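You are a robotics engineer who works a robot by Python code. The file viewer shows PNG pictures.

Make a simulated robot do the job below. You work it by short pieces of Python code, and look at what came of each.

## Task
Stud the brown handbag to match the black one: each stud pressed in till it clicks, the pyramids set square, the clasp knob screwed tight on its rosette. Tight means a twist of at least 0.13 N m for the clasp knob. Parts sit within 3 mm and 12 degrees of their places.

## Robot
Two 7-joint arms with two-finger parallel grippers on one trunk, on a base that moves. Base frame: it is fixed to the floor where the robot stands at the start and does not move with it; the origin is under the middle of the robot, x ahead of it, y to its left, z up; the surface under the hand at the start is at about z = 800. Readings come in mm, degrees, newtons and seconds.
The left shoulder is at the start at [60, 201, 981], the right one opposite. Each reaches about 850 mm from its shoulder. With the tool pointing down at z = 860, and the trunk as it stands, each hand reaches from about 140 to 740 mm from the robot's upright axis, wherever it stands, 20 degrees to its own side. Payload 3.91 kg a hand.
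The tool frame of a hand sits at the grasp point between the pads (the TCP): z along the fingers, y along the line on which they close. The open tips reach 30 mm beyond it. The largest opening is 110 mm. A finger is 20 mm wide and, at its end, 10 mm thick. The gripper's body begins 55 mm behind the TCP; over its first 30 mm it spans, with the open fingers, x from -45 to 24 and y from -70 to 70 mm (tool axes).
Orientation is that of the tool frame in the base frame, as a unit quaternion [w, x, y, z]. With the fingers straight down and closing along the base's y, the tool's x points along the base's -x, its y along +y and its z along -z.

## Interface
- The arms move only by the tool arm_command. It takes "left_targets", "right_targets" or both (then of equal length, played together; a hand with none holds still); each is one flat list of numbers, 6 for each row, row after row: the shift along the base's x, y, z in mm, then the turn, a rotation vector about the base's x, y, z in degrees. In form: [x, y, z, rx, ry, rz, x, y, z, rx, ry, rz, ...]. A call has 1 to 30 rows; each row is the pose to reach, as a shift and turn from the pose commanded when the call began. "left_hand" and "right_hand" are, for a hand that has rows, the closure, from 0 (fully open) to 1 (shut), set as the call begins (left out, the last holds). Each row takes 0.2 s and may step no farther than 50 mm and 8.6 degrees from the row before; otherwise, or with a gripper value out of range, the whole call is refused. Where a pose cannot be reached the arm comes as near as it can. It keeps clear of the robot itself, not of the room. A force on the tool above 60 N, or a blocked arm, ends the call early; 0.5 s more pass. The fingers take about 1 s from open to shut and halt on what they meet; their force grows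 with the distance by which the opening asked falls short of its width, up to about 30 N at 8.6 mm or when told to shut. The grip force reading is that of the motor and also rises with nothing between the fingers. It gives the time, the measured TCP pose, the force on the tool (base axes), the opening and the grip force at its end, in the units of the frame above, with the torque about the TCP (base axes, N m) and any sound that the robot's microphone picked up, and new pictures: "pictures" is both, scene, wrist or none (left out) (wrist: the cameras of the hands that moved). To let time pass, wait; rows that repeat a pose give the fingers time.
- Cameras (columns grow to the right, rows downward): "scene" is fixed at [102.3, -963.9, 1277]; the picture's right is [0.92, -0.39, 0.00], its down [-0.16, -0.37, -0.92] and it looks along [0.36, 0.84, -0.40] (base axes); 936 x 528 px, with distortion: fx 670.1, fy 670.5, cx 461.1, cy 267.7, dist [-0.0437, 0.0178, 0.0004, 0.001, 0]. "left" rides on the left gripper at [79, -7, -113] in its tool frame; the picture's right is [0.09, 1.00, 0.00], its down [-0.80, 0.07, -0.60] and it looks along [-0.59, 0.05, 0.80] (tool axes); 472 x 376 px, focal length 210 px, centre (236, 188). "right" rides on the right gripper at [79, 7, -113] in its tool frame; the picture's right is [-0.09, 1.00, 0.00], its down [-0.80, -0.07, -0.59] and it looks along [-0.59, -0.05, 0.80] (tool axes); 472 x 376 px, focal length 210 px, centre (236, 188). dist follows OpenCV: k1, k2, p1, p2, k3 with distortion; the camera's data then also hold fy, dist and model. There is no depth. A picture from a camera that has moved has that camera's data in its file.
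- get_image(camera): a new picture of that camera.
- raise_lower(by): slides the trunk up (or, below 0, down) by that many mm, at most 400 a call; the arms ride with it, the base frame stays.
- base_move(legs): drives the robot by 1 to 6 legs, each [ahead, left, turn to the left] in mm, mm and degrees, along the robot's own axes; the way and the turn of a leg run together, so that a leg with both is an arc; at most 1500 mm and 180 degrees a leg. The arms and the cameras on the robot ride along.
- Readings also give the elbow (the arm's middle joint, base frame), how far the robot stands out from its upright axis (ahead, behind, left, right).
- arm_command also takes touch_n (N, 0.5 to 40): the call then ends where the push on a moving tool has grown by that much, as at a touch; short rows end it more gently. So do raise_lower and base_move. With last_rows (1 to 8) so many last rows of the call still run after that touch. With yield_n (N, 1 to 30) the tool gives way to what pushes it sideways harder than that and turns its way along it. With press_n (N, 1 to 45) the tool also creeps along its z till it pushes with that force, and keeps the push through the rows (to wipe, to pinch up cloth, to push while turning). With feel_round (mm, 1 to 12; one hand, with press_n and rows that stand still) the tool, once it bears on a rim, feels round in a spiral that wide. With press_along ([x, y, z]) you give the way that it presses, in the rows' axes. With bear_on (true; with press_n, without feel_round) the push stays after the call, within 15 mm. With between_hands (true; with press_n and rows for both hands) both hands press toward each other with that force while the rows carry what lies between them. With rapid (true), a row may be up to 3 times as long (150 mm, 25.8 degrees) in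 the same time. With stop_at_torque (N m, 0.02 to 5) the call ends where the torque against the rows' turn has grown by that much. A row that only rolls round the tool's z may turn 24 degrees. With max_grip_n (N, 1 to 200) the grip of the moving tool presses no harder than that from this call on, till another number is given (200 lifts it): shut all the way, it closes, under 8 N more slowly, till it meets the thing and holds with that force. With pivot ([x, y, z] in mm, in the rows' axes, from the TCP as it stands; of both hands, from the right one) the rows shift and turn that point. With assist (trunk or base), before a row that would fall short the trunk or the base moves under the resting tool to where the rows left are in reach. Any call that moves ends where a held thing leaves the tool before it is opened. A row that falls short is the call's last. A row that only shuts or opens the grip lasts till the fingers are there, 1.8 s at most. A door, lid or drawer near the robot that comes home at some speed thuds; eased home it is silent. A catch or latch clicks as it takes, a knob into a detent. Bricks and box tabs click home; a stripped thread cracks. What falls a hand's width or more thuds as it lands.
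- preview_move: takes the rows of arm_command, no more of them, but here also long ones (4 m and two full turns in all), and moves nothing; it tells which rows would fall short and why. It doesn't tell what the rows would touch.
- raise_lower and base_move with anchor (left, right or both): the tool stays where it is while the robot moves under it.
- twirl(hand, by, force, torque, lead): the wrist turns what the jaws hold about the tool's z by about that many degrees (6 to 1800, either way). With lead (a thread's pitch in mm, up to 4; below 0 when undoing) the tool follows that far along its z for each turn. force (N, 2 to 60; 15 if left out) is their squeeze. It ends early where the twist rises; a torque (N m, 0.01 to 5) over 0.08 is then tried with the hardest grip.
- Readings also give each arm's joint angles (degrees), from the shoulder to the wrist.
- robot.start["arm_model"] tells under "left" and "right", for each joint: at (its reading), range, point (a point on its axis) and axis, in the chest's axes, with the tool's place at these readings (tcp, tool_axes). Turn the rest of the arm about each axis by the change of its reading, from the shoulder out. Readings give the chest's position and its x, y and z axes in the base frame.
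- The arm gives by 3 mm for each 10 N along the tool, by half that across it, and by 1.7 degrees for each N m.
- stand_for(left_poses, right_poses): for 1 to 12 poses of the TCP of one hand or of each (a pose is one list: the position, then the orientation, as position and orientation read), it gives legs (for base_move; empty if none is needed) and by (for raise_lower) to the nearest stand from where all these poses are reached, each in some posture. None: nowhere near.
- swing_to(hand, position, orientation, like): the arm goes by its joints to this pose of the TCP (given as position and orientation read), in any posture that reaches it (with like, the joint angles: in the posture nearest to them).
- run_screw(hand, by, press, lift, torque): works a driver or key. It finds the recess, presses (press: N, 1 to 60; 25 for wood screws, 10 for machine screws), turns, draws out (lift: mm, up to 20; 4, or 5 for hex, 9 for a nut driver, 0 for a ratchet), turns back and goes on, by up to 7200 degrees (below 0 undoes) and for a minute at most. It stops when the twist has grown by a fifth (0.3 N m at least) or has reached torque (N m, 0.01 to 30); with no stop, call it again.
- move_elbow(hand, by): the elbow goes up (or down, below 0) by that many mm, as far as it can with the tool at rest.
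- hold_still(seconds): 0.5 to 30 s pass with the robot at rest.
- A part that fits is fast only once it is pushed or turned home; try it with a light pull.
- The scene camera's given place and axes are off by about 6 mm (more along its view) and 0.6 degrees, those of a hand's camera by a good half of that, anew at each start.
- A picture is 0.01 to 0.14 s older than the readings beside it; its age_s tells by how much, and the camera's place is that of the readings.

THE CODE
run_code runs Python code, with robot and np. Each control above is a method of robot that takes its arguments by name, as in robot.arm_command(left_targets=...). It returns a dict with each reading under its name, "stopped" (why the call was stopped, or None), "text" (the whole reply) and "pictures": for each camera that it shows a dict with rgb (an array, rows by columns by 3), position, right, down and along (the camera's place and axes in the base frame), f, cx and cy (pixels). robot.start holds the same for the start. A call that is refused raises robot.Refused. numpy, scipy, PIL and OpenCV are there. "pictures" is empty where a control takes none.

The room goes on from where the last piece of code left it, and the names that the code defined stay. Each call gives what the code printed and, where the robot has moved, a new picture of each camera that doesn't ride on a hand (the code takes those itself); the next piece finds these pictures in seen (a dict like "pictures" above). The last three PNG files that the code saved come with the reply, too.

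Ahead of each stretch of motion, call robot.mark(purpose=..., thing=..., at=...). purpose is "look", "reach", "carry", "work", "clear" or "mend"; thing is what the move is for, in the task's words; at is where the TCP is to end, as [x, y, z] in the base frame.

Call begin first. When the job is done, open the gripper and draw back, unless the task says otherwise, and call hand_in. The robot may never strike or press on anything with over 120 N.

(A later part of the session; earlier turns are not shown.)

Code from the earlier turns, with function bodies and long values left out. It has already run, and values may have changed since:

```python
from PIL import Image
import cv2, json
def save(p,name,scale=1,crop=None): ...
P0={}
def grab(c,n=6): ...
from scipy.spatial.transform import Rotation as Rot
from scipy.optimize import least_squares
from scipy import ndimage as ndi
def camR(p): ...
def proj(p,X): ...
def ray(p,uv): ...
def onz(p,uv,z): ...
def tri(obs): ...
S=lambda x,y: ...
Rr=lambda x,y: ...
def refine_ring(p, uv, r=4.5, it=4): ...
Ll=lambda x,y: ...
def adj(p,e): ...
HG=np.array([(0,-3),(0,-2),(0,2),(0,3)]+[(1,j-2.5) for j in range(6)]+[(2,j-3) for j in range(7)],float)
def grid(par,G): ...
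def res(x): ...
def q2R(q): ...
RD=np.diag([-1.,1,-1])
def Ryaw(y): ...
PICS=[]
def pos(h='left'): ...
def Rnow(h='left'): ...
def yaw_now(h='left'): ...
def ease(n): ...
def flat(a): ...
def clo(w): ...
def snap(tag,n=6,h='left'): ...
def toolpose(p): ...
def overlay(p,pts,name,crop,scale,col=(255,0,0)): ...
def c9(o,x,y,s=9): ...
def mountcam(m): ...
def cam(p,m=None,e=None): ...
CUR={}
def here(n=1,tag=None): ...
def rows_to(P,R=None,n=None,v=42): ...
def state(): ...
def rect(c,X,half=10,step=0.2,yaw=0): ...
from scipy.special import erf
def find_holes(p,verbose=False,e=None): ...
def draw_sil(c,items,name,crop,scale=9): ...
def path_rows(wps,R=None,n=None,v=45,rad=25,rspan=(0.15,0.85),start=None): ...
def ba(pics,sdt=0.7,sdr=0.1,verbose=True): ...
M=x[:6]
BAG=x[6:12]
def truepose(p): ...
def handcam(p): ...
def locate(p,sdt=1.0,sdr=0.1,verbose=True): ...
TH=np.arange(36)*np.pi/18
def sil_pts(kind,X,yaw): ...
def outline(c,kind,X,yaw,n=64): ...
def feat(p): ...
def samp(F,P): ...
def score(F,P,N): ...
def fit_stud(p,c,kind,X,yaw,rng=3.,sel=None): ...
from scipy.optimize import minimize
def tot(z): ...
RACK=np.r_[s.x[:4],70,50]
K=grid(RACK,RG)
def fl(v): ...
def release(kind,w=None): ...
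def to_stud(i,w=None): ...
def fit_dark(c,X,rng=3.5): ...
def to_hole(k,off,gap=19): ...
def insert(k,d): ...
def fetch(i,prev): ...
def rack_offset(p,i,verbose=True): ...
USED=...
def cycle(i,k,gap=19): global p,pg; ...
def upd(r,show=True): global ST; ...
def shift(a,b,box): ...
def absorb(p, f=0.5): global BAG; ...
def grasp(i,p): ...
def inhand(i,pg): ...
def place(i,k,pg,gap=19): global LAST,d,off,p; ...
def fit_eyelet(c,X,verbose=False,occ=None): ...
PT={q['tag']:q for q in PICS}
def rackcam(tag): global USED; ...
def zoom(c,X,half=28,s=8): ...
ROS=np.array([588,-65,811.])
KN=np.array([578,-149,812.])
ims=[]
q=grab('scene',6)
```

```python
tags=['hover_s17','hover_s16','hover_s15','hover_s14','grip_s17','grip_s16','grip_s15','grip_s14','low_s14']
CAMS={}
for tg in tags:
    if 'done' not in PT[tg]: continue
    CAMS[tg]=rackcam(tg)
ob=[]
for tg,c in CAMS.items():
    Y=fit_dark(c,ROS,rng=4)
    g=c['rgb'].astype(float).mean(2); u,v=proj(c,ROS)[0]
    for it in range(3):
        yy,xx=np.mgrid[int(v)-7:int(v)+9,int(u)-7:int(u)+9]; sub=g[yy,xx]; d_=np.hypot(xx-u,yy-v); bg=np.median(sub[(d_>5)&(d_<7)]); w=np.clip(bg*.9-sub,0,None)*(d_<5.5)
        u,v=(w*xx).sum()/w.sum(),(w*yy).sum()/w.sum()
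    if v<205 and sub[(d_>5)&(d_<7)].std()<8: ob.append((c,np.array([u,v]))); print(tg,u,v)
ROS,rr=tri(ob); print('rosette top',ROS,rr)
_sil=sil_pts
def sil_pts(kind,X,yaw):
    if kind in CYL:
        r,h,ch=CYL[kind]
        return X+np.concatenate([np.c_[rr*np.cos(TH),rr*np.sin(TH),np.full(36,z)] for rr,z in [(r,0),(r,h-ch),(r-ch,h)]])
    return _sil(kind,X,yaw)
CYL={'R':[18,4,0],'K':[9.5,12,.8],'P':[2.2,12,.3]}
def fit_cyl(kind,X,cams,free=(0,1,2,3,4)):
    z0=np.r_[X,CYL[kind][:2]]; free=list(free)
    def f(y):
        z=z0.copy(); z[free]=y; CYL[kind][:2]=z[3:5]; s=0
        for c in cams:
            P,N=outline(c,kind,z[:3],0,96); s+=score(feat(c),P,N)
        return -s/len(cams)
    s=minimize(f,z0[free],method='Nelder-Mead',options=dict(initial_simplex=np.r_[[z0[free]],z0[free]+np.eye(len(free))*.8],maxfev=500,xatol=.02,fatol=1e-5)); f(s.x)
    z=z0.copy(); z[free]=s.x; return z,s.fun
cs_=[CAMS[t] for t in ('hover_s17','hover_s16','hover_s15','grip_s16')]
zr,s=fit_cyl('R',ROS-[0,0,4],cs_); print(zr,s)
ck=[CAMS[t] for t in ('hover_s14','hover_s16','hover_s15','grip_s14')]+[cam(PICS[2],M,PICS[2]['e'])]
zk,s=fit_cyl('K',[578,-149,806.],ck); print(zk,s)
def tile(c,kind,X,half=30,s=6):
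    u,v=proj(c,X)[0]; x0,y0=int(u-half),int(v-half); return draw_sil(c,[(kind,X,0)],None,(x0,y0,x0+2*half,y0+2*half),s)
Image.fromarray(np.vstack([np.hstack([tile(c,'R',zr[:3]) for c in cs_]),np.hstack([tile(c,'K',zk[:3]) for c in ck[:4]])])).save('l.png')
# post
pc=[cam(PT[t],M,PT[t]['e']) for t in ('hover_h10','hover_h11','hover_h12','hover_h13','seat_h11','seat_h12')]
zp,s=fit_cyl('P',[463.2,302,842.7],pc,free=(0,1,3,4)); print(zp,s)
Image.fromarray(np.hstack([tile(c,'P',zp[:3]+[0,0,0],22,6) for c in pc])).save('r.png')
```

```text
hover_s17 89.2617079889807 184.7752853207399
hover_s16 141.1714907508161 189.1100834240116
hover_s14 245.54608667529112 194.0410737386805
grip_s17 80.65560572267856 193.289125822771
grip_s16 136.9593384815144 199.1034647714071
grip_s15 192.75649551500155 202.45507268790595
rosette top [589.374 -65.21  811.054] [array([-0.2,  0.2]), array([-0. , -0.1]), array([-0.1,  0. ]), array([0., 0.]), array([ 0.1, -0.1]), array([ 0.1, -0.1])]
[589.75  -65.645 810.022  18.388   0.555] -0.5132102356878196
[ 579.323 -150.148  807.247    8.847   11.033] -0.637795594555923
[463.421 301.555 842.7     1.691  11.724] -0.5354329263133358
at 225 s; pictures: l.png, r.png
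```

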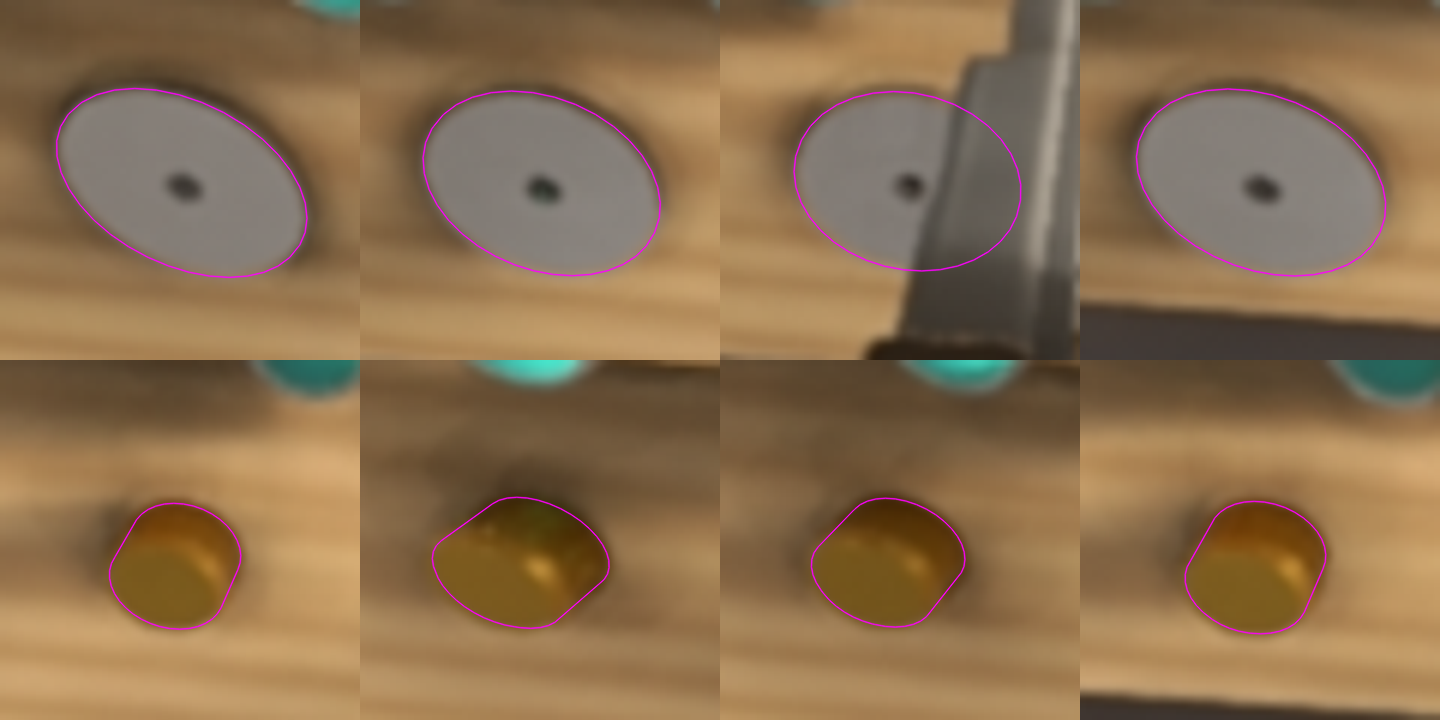

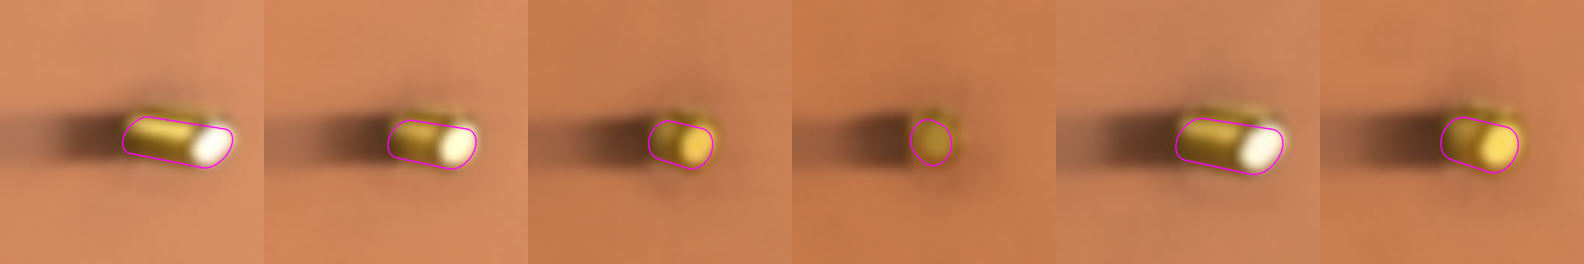

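```python
def bagR(B=None):
    B=BAG if B is None else B
    return Rot.from_euler('z',B[3],degrees=True).as_matrix()
def b2w(L): return BAG[:3]+np.atleast_2d(L)@bagR().T
def w2b(X): return (np.atleast_2d(X)-BAG[:3])@bagR()
def pnp(p,X,U,sg,sdt=3.,sdr=(.1,.1,.4),loss='linear'):
    s=least_squares(lambda e:np.r_[((proj(cam(p,M,e),X)-U)/sg).ravel(),e[:3]/sdt,e[3:]/np.array(sdr)],np.zeros(6),loss=loss)
    return s.x,np.sqrt(np.mean((proj(cam(p,M,s.x),X)-U)**2))
def ortho(c,step=.25):
    gx=np.arange(-45,90,step); gy=np.arange(-130,130,step); A,B=np.meshgrid(gx,gy,indexing='ij')
    uv=proj(c,b2w(np.c_[A.ravel(),B.ravel(),np.zeros(A.size)])).astype(np.float32)
    u,v=uv[:,0].reshape(A.shape),uv[:,1].reshape(A.shape)
    im=cv2.remap(c['rgb'].astype(np.float32),u,v,cv2.INTER_CUBIC)
    ok=(u>3)&(u<468)&(v>3)&(v<215)&~((u>185)&(u<305)&(v>146))
    return im,ok,A,B
REF=[]
for tg in ('hover_h11','hover_h12','hover_h13','hover_h14','hover_h15','hover_h4','hover_h5','hover_h6','hover_h7','hover_h8','hover_h0'):
    q=PT[tg]; ks=list(q['holes']); e,r=pnp(q,grid(BAG,HG)[ks],np.array([q['holes'][k] for k in ks]),.06)
    REF.append(cam(q,M,e)); print(tg,len(ks),e,round(r,3))
os_=[ortho(c) for c in REF]
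st=np.array([np.where(o[1][...,None],o[0],np.nan) for o in os_])
import warnings; warnings.simplefilter('ignore')
OR=np.nan_to_num(np.nanmedian(st,0)); A_,B_=os_[0][2:]
Image.fromarray(np.clip(OR,0,255).astype(np.uint8)).resize((1560,810)).save('l.png')
save(PICS[-1],'r.png',3)
```

```text
hover_h11 15 [ 0.359 -2.087  0.078 -0.028  0.004 -0.313] 0.036
hover_h12 15 [ 0.162 -2.186  0.361 -0.024 -0.031 -0.425] 0.032
hover_h13 13 [ 0.924 -1.355  0.294 -0.123 -0.012 -0.268] 0.033
hover_h14 11 [ 1.827  0.586  0.618 -0.158  0.047 -0.125] 0.032
hover_h15 11 [ 1.274 -0.919 -0.229 -0.039  0.1   -0.254] 0.035
hover_h4 9 [ 2.261 -1.395 -2.314 -0.031  0.02  -0.228] 0.034
hover_h5 8 [ 1.841 -2.503  0.426 -0.059  0.015 -0.338] 0.029
hover_h6 8 [ 0.953 -1.115  0.077 -0.078  0.007 -0.256] 0.037
hover_h7 7 [ 0.26  -0.977 -0.228 -0.08  -0.007 -0.183] 0.043
hover_h8 5 [ 0.318 -0.622  0.777 -0.041  0.006 -0.299] 0.01
hover_h0 4 [ 0.162 -0.402  0.16  -0.009  0.     0.025] 0.017
at 225 s; pictures: l.png, r.png
```

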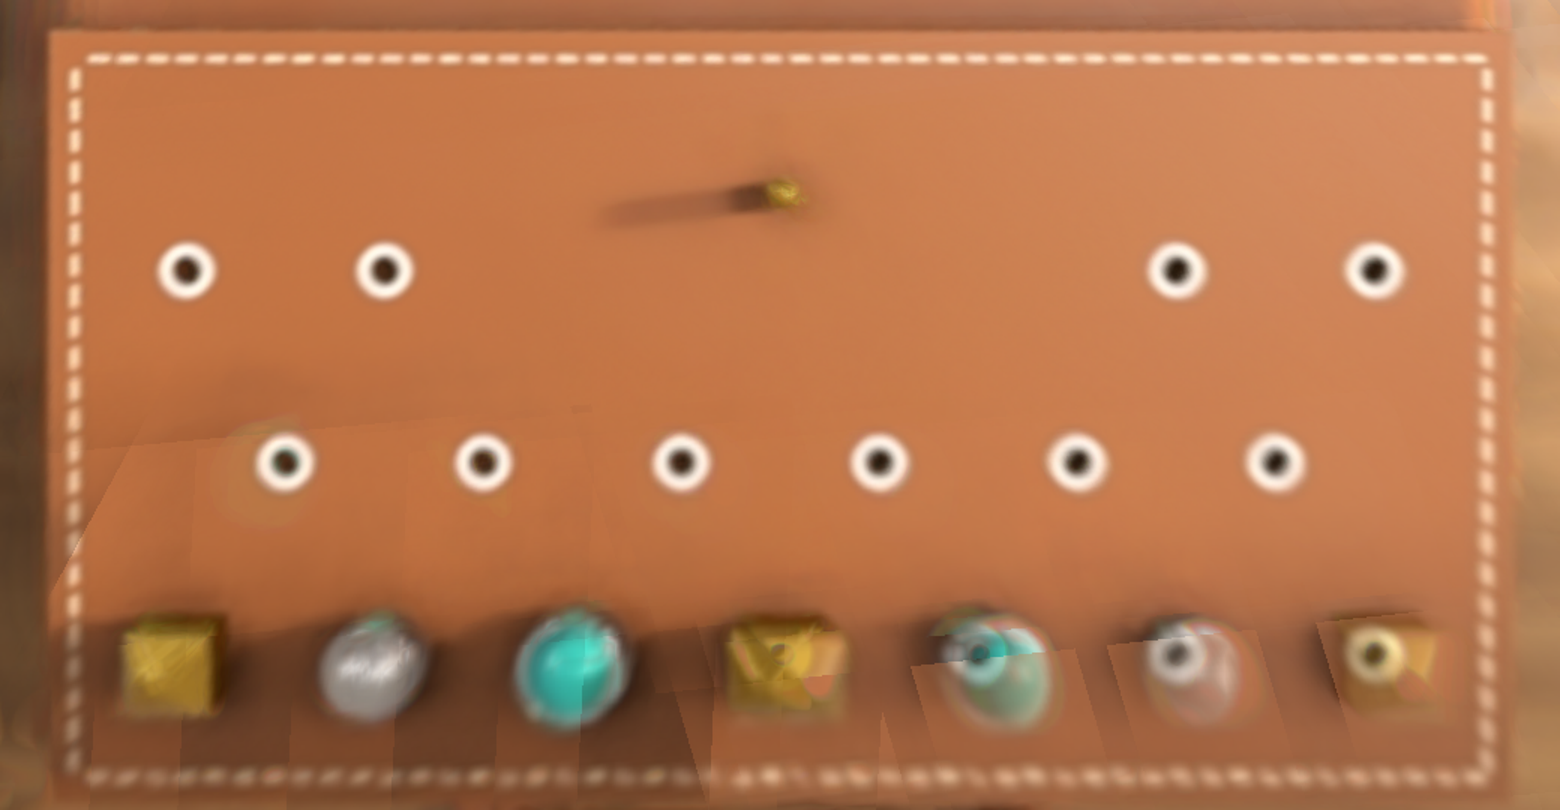

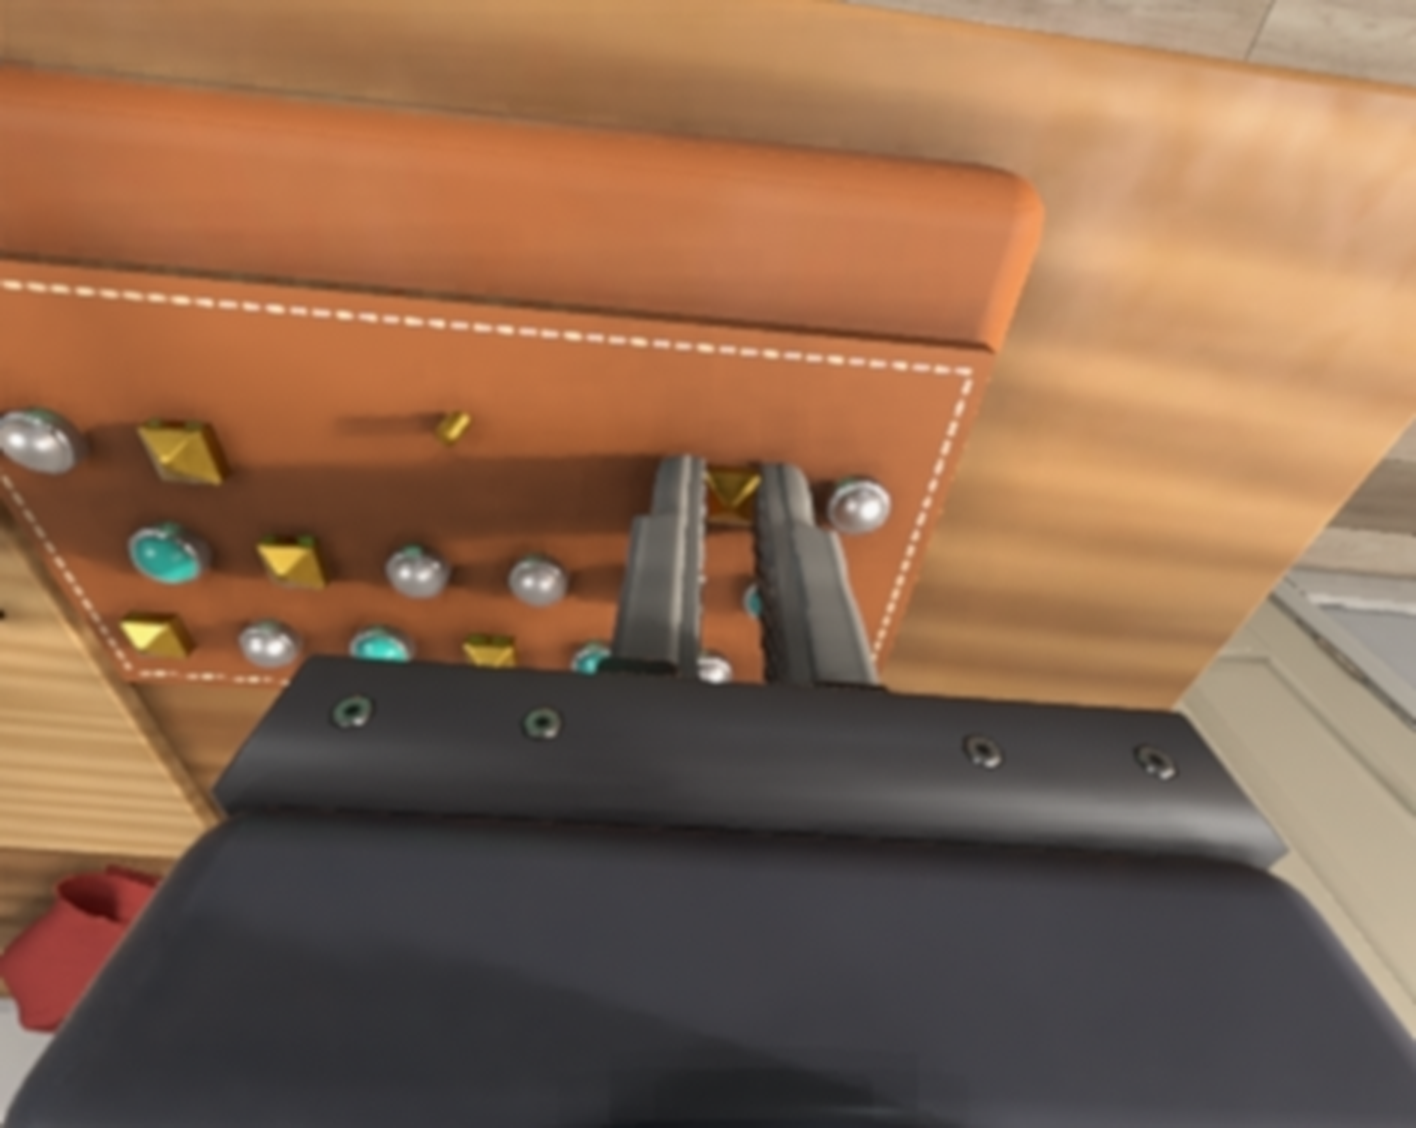

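```python
bl=OR[:,:,2]; hp=ndi.gaussian_filter(bl,1)-ndi.gaussian_filter(bl,8)
band=((np.abs(A_+35.2)<2.6)&(np.abs(B_)<120))|((np.abs(np.abs(B_)-117.6)<2.4)&(A_>-37)&(A_<40))
sub=np.zeros_like(band); sub[::2,::2]=True; band&=sub
SL=np.c_[A_[band],B_[band],np.zeros(band.sum())]; SV=bl[band]
SEG=np.where(np.abs(SL[:,0]+35.2)<2.6,(SL[:,1]+130)//15,np.where(SL[:,1]>0,100,200)+(SL[:,0]+40)//15).astype(int)
def by_stitch(p,verbose=True):
    g=ndi.spline_filter(p['rgb'][:,:,2].astype(float)); X=b2w(SL)
    uv=proj(cam(p),X); ok=(uv[:,0]>8)&(uv[:,0]<464)&(uv[:,1]>8)&(uv[:,1]<210)&~((uv[:,0]>p.get('occ',(185,305,140))[0])&(uv[:,0]<p.get('occ',(185,305,140))[1])&(uv[:,1]>p.get('occ',(185,305,140))[2]))
    X,V,Sg=X[ok],SV[ok],SEG[ok]; _,Sg=np.unique(Sg,return_inverse=True); cnt=np.bincount(Sg)
    def nrm(a):
        a=a-(np.bincount(Sg,a)/cnt)[Sg]; return a/np.sqrt(np.bincount(Sg,a*a)/cnt+25)[Sg]
    Vn=nrm(V)
    def r(e):
        uv=proj(cam(p,M,e),X); return nrm(ndi.map_coordinates(g,[uv[:,1],uv[:,0]],prefilter=False,mode='nearest'))-Vn
    c=[(np.mean(r(np.array([a,b,z,0,0,0.]))**2),a,b,z) for a in np.arange(-5,5.1,.7) for b in np.arange(-5,5.1,.7) for z in(-1.2,0,1.2)]; c.sort()
    best=None
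    for cc in c[:4]:
        s=least_squares(lambda e:np.r_[r(e)/1.2,e[:3]/3,e[3:]/np.array([.08,.08,.4])],np.r_[cc[1:],1e-3,1e-3,1e-3]+1e-3,diff_step=None)
        if best is None or s.cost<best.cost: best=s
    p['e']=best.x
    if verbose: print('  stitches',len(X),'e',best.x,'res %.2f'%np.mean(r(best.x)**2))
    return truepose(p)
for tg,k in (('seat_h0',0),('seat_h3',3),('seat_h1',1),('seat_h2',2),('seat_h7',7)):
    t,Rt=by_stitch(PT[tg]); print(tg,grid(BAG,HG)[k]-t)
POST=np.array([-12.9,0,0.])
absorb(PT['seat_h2'],.5)
ROS=np.array([589.6,-65.4,807.5]); CYL['R']=[18.2,3.4,0]
here(); t=CUR['t']
rows=path_rows([[t[0],t[1],902],[ROS[0],ROS[1],890],[ROS[0],ROS[1],853]],Ryaw(RACK[3]),rad=[14,25])
print(robot.preview_move(left_targets=flat(rows))['text'])
```

```text
stitches 3784 e [ 0.506 -0.838 -0.491 -0.022  0.011 -0.041] res 0.03
seat_h0 [  1.119  -0.391 -30.796]
  stitches 3702 e [-1.382  0.962  0.172 -0.008  0.01   0.191] res 0.04
seat_h3 [ -0.158  -0.235 -30.703]
  stitches 6060 e [ 0.214  0.758 -1.37  -0.096 -0.015  0.231] res 0.05
seat_h1 [  0.118  -0.181 -31.484]
  stitches 5120 e [-0.524 -0.139  0.151 -0.105 -0.072  0.037] res 0.04
seat_h2 [ -0.764  -0.134 -31.344]
  stitches 7399 e [ 1.444 -0.826 -0.41  -0.112 -0.035 -0.304] res 0.02
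seat_h7 [ -0.725  -0.082 -31.829]
every row is in reach
at 225 s; pictures: scene
```

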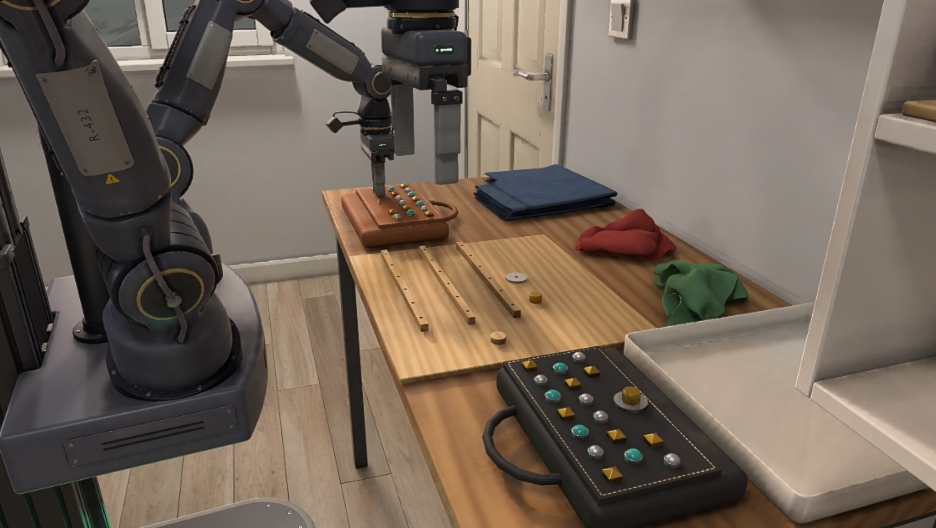

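```python
release('G',23)
robot.mark(purpose='reach',thing='rosette',at=fl([ROS[0],ROS[1],838.8]))
here(); t=CUR['t']
rows=path_rows([[t[0],t[1],902],[ROS[0],ROS[1],896],[ROS[0],ROS[1],872]],Ryaw(RACK[3]),rad=[14,18])
upd(robot.arm_command(left_targets=flat(rows)))
p=here(6,'hi_ros')
def board_offset(p,sdt=1.):
    # camera pose error from the empty rack holes
    c=cam(p); X=[];U=[]
    for j in range(18):
        if np.linalg.norm((K[j]-CUR['t'])[:2])>175: continue
        Y=fit_dark(c,K[j],rng=4.5)
        if Y is not None: X.append(K[j]); U.append(proj(c,Y)[0])
    e,r=pnp(p,np.array(X),np.array(U),.2,sdt=sdt,sdr=(.08,.08,.2),loss='soft_l1'); p['e']=e; print('  rack holes',len(X),'e',e,'rms %.2f'%r)
    return truepose(p)
t,Rt=board_offset(p); d=ROS+[0,0,44]-t; print(d)
rows=[[d[0]*s,d[1]*s,d[2]*s,0,0,0] for s in ease(5)]
upd(robot.arm_command(left_targets=flat(rows),left_hand=clo(46)))
p=here(6,'hover_ros'); t,Rt=board_offset(p); c=cam(p,M,p['e'])
CYL['R']=[18.2,.3,0]; Y,s=fit_stud(p,c,'R',ROS+[0,0,3.2],0); print(Y,Y-t,s)
draw_sil(c,[('R',Y,0)],'l.png',(190,115,300,205),10);
```

```text
t 229.8 pos [589.1, -67.0, 874.1] F [-0.3, -0.6, -0.2] T [-0.02, -0.03, 0.01] w 23.0 0.1 []
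  rack holes 6 e [ 1.06   0.239  0.067 -0.051  0.    -0.155] rms 0.08
[ -1.527   1.201 -21.369]
t 231.1 pos [588.5, -63.8, 851.1] F [-0.4, -0.9, 0.7] T [0.0, 0.05, 0.0] w 46.1 0.0 []
  rack holes 6 e [ 1.114  0.366  0.635 -0.05   0.005 -0.2  ] rms 0.07
[589.2  -65.75 810.7 ] [  0.027  -1.392 -40.397] 0.5351221553251232
at 231 s; pictures: scene, l.png
```

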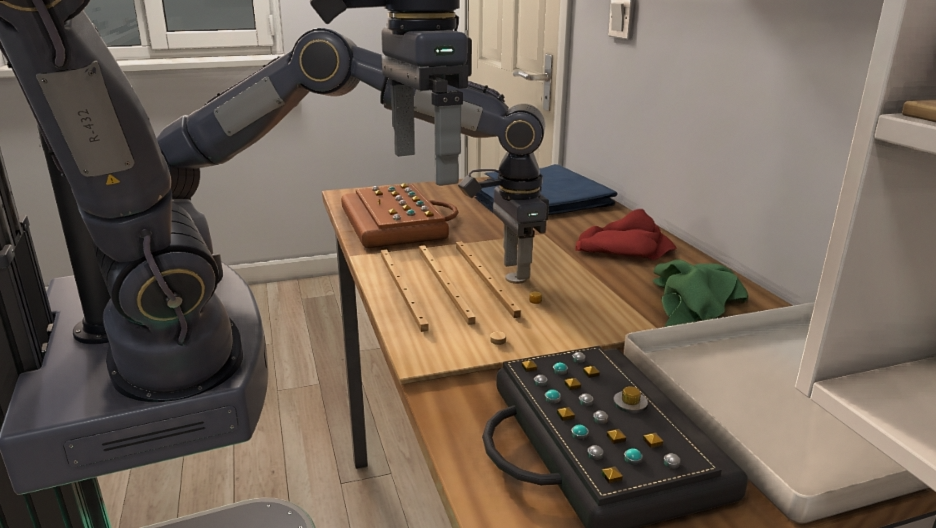

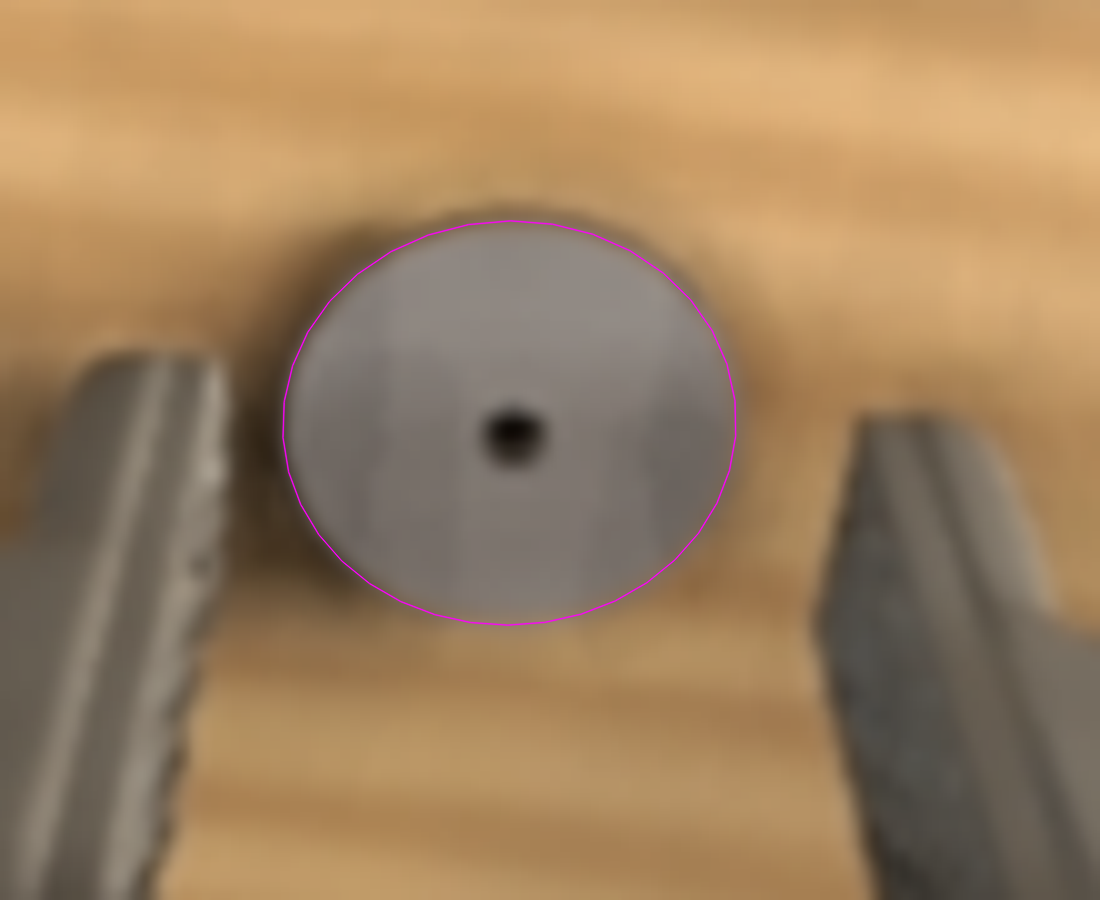

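```python
d=Y-t
rows=[[d[0]*s,(d[1]+.1)*s,-z,0,0,0] for s,z in ((.5,3),(1,6.5),(1,9.3),(1,11),(1,12.2),(1,13),(1,13.8),(1,14.6),(1,15.4))]
upd(robot.arm_command(left_targets=flat(rows),touch_n=2.5))
p=here(6,'low_ros'); t,Rt=board_offset(p); c=cam(p,M,p['e']); Y,s=fit_stud(p,c,'R',Y,0); print(t,Y-t)
```

```text
t 233.4 pos [588.7, -65.9, 838.4] F [-0.1, -0.1, 0.4] T [-0.01, 0.02, 0.0] w 46.1 0.2 ['stopped in row 9 (left hand): the force on the tool changed ']
  rack holes 5 e [ 1.019  0.104  0.786 -0.092  0.008 -0.155] rms 0.09
[589.678 -66.321 838.548] [ -0.478   0.821 -27.848]
at 233 s; pictures: scene
```

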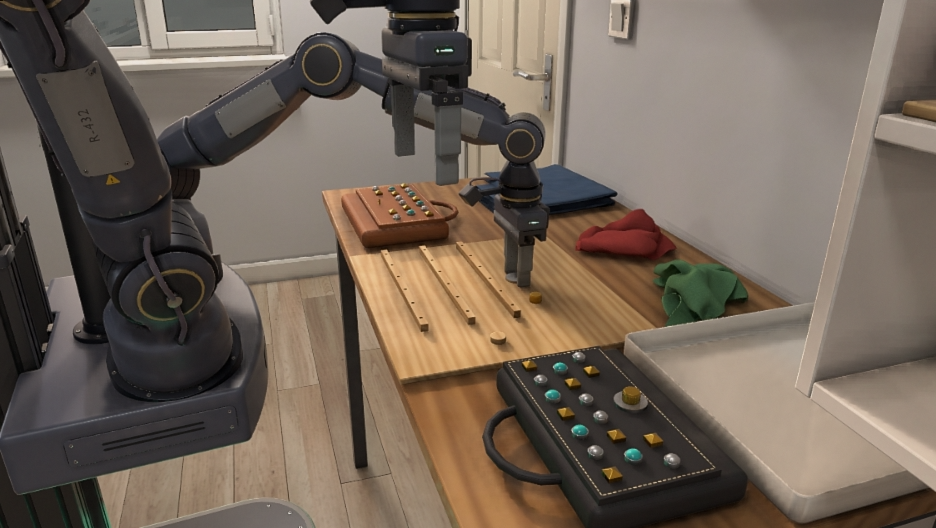

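```python
upd(robot.arm_command(left_targets=[0.]*6,left_hand=1.0))
p=here(6,'grip_ros'); t,Rt=board_offset(p); hc=handcam(p)
Yh,s=fit_stud(p,hc,'R',[0,0,-27.8],0); print(t,Yh,s)
draw_sil(hc,[('R',Yh,0)],'l.png',(190,115,300,205),10);
```

```text
t 234.6 pos [587.6, -65.0, 839.5] F [-0.9, -0.3, 0.1] T [-0.02, -0.01, -0.01] w 34.3 30.0 []
  rack holes 5 e [ 1.346  0.403  0.894 -0.021  0.004 -0.28 ] rms 0.06
[589.715 -65.532 838.591] [  0.05  -0.5  -27.8 ] 0.46367751395804113
at 235 s; pictures: scene, l.png
```

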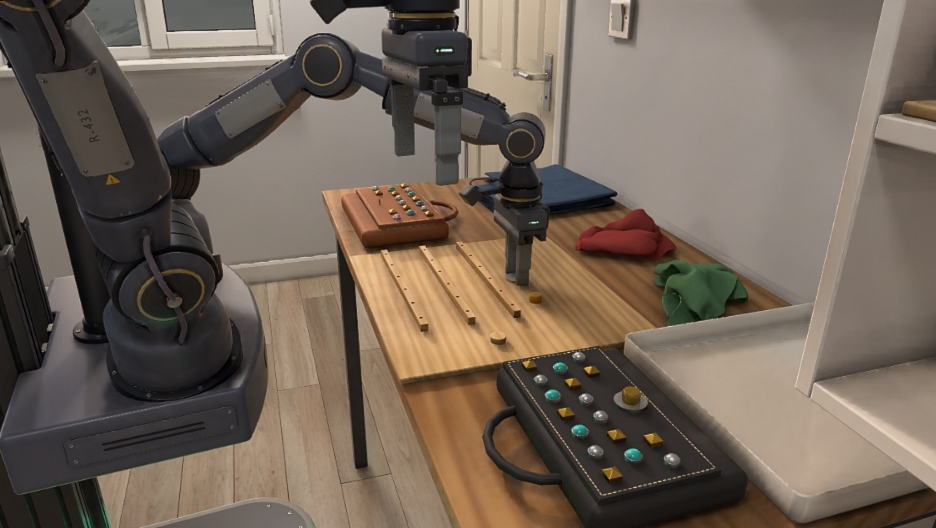

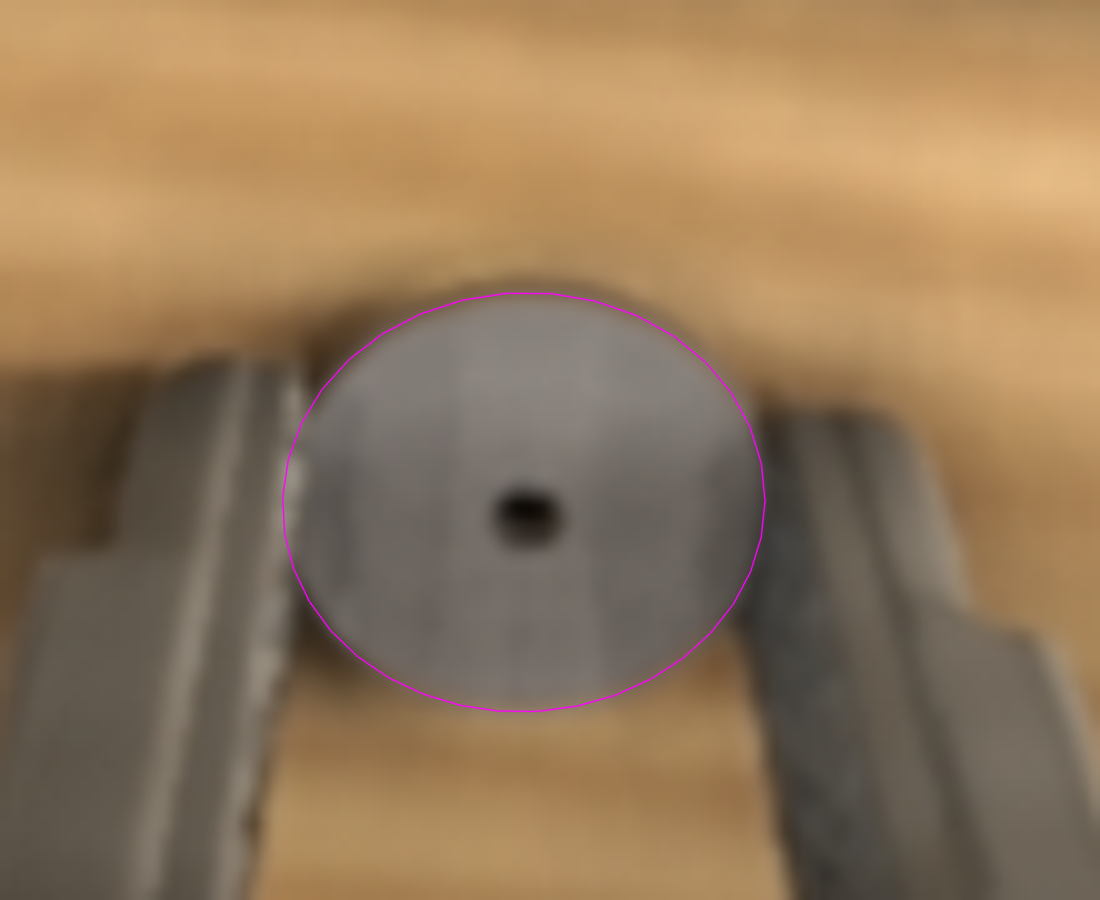

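```python
print(onz(hc,(242.2,166.4),-27.7))
PW=b2w(POST)[0]
robot.mark(purpose='carry',thing='rosette',at=fl(PW+[0,0,31]))
t=CUR['t']
rows=path_rows([[t[0],t[1],903],[PW[0],PW[1],906],[PW[0],PW[1],892]],Ryaw(BAG[3]),rad=[28,10])
upd(robot.arm_command(left_targets=flat(rows)))
p=here(8,'hover_post'); p['occ']=(175,315,138); t,Rt=by_stitch(p); hc=handcam(p)
Yh,s=fit_stud(p,hc,'R',[0,0,-27.8],0); print('rosette in hand',Yh,s,'post - tcp',PW-t, np.degrees(Rot.from_matrix(Rt@RD.T).as_rotvec()))
draw_sil(hc,[('R',Yh,0)],'l.png',(190,115,300,205),10); save(p,'r.png',3)
```

```text
[[  0.278  -0.196 -27.7  ]]
t 238.1 pos [463.7, 301.9, 893.1] F [0.0, 0.9, -0.3] T [0.04, -0.03, 0.03] w 34.3 30.2 []
  stitches 7400 e [-0.148  0.14  -0.542 -0.065 -0.053  0.143] res 0.07
rosette in hand [  0.05  -0.   -27.8 ] 0.5808095087469279 post - tcp [  0.491  -0.725 -49.288] [-0.027  0.023 -4.379]
at 238 s; pictures: scene, l.png, r.png
```

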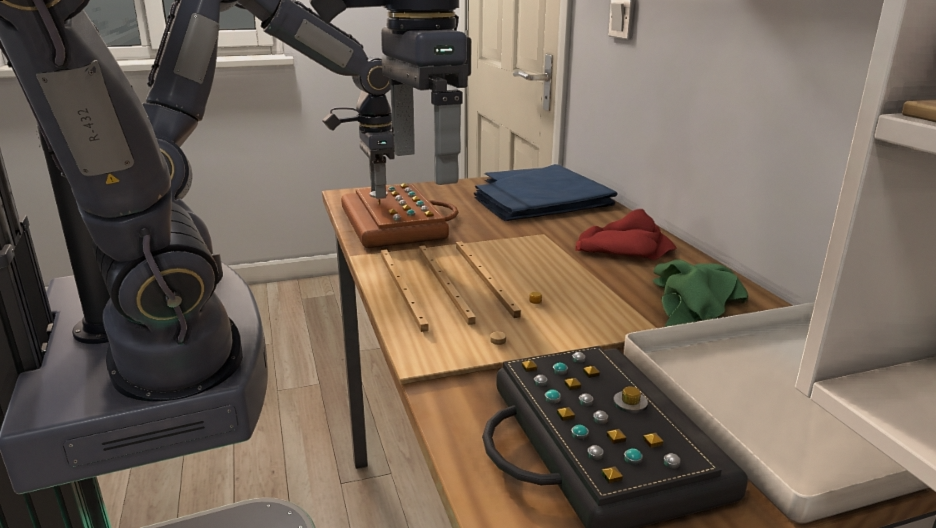

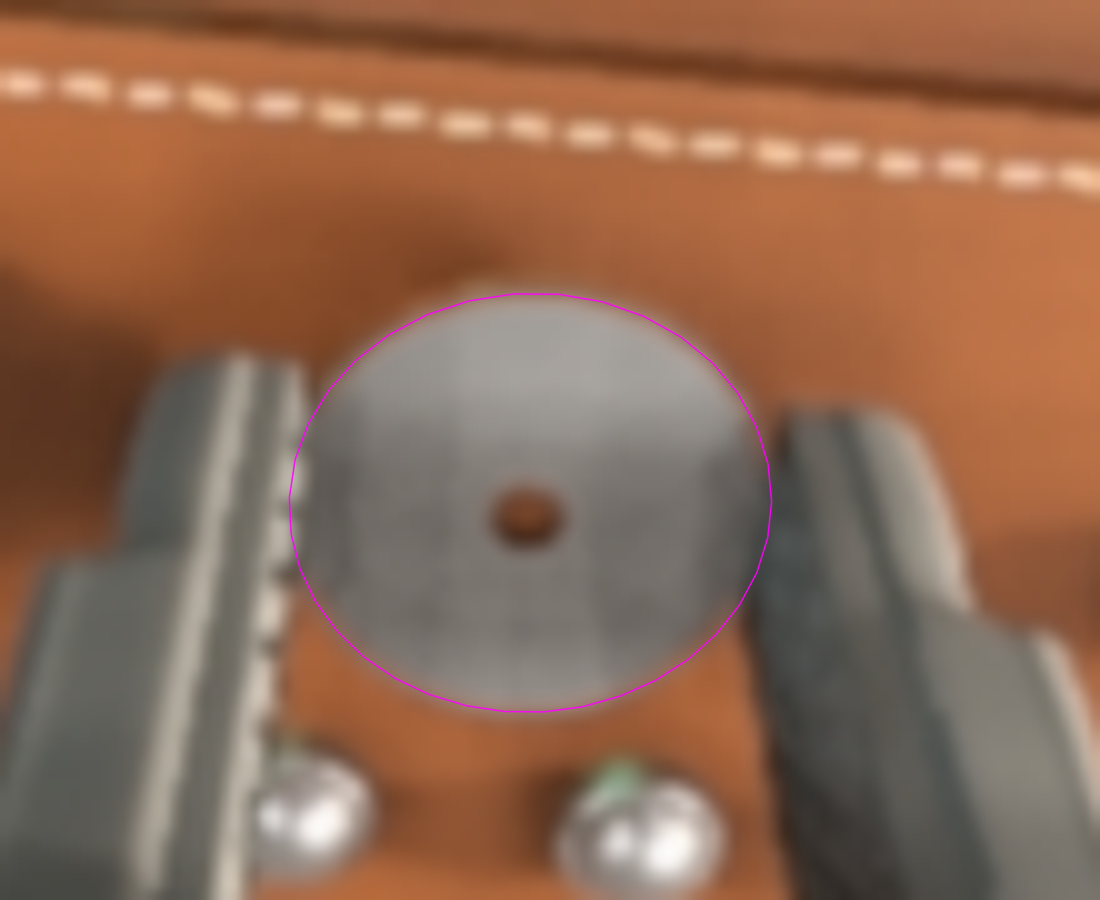

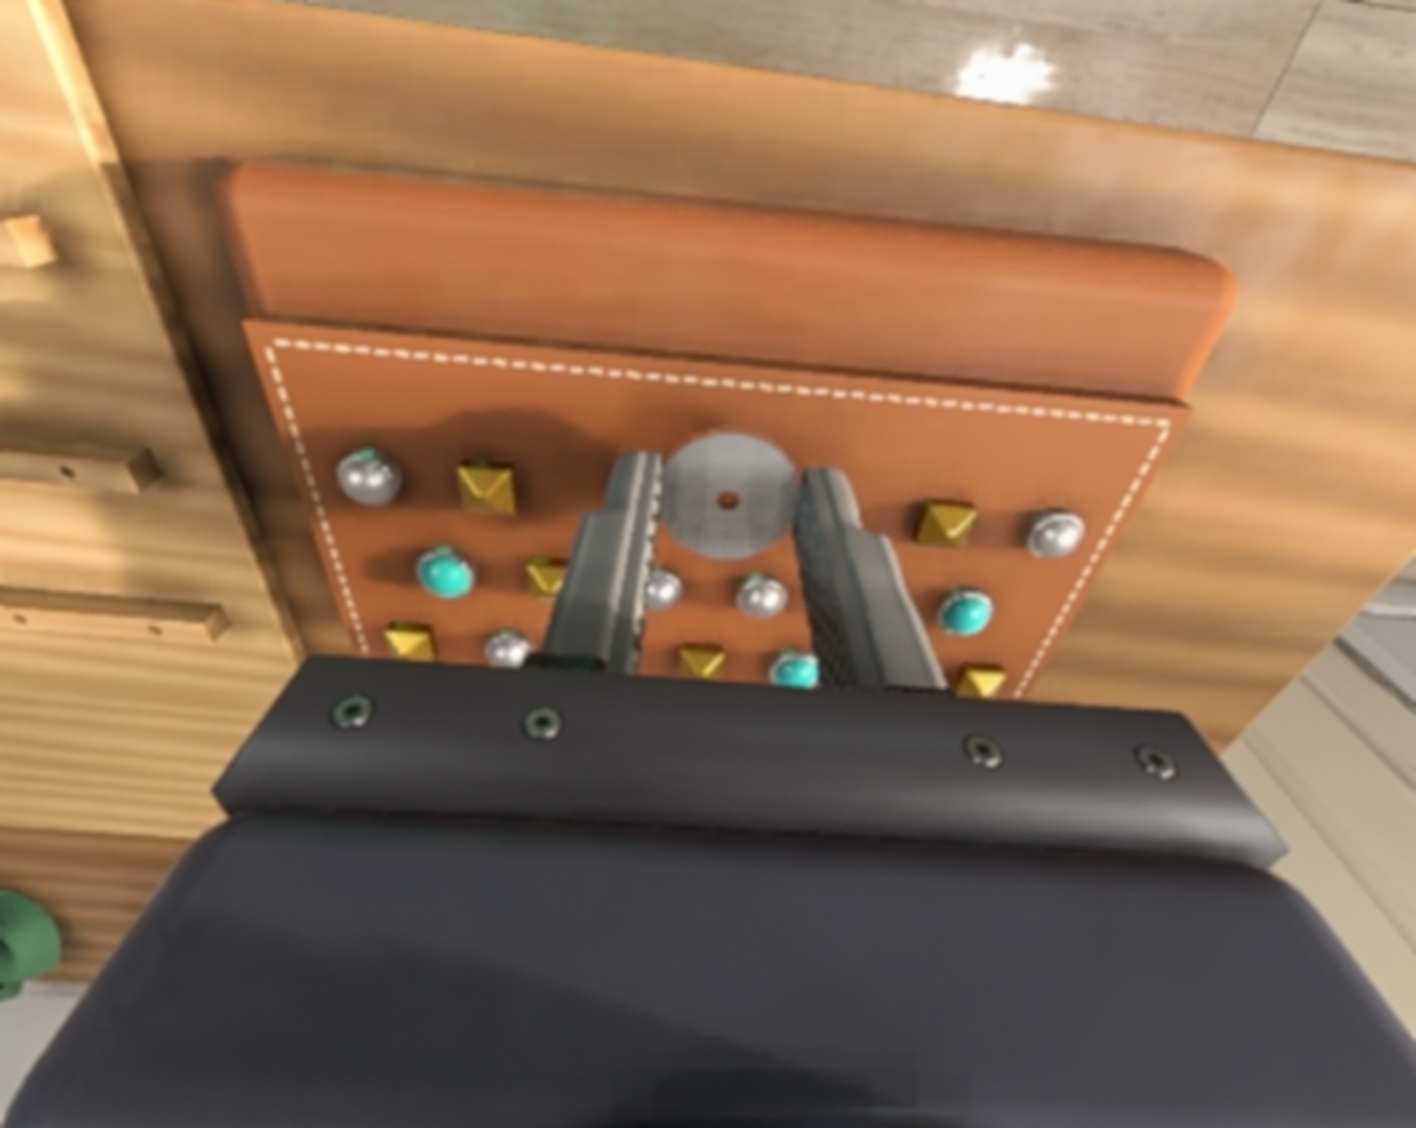

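```python
d=(PW-t); d[:2]-=[.28,-.2]
zs=[2.5,4.5,6,7.2,8.4,9.8,11.8,14,16,17.4,18.4,19.3,20.2,21.1,22]
rows=[[d[0]*min(1,(i+1)/2),d[1]*min(1,(i+1)/2),-z,0,0,0] for i,z in enumerate(zs)]
upd(robot.arm_command(left_targets=flat(rows),touch_n=4))
p=here(8,'seat_ros'); p['occ']=(175,315,138); t,Rt=by_stitch(p); hc=handcam(p)
print('post - tcp',PW-t)
draw_sil(hc,[('R',Yh,0)],'l.png',(190,115,300,205),10);
```

```text
t 241.7 pos [464.3, 300.5, 874.2] F [-0.9, -0.3, -0.4] T [0.0, -0.01, 0.01] w 34.3 29.5 ['stopped in row 15 (left hand): the force on the tool changed']
  stitches 6372 e [ 0.159  0.374 -0.75  -0.035 -0.046  0.024] res 0.06
post - tcp [ -0.028  -0.209 -30.658]
at 242 s; pictures: scene, l.png
```

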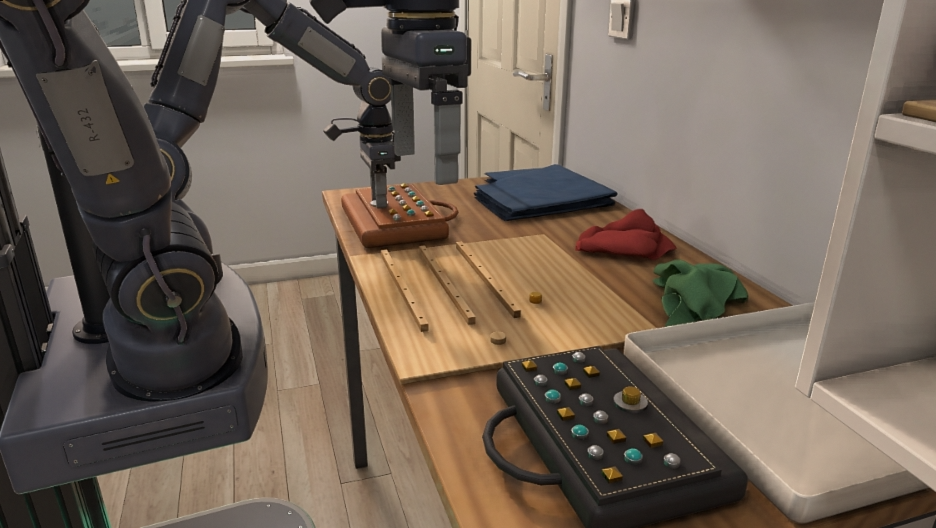

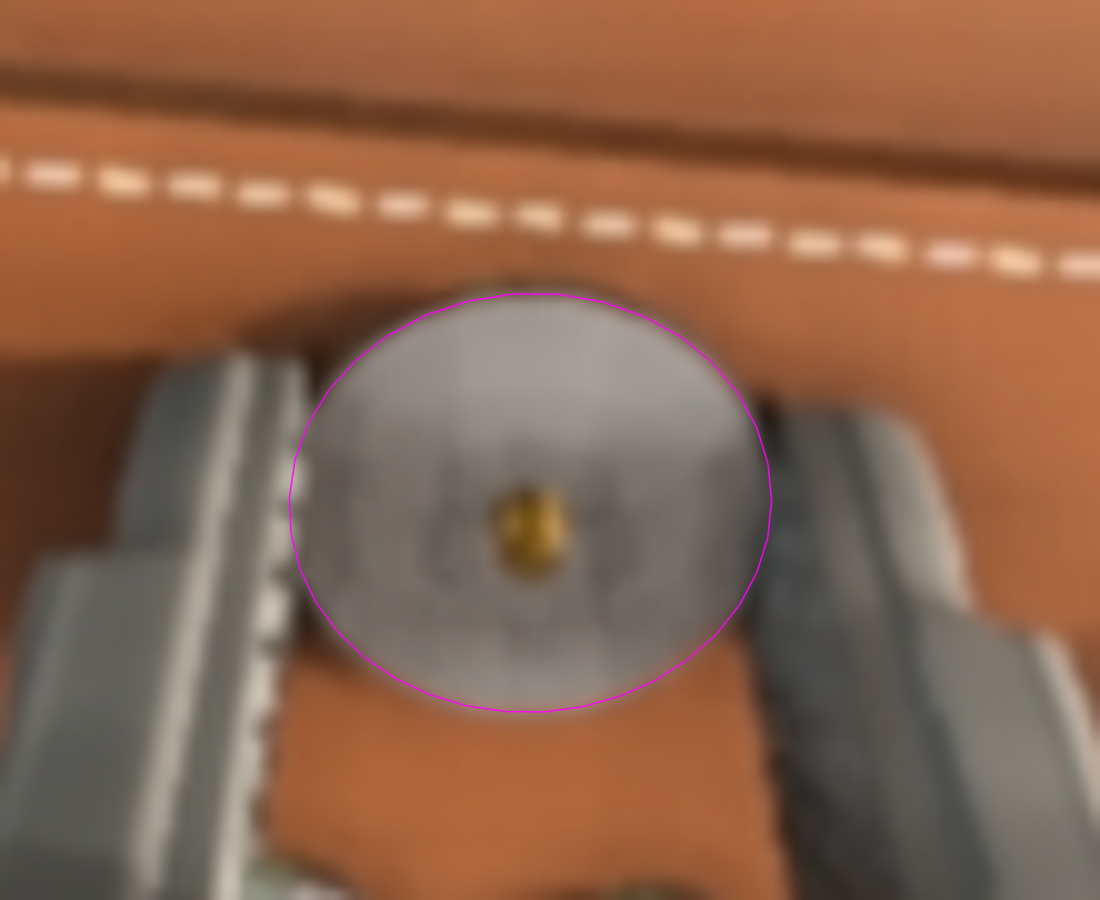

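```python
absorb(p,.4)
release('rosette',43)
KN=np.array([579.3,-150.1,807.8]); CYL['K']=[8.9,10.8,.8]
robot.mark(purpose='reach',thing='clasp knob',at=fl([KN[0],KN[1],841.4]))
here(); t=CUR['t']
rows=path_rows([[t[0],t[1],904],[KN[0],KN[1],898],[KN[0],KN[1],874]],Ryaw(RACK[3]),rad=[16,18])
print(robot.preview_move(left_targets=flat(rows))['text'])
pr=here(6,'rel_ros')
upd(robot.arm_command(left_targets=flat(rows)))
p=here(6,'hi_knob'); t,Rt=board_offset(p); c=cam(p,M,p['e']); Y,s=fit_stud(p,c,'K',KN,0); print(Y,Y-t,s)
draw_sil(c,[('K',Y,0)],'l.png',(190,105,300,195),10);
```

```text
every row is in reach
t 246.5 pos [577.3, -149.1, 874.9] F [0.3, -0.5, -0.2] T [0.05, 0.02, 0.02] w 43.1 0.0 []
  rack holes 4 e [ 0.63   0.805  0.54   0.007 -0.001 -0.163] rms 0.08
[ 578.45 -149.55  807.8 ] [ -0.763   0.3   -66.867] 0.5944780122321414
at 246 s; pictures: scene, l.png
```

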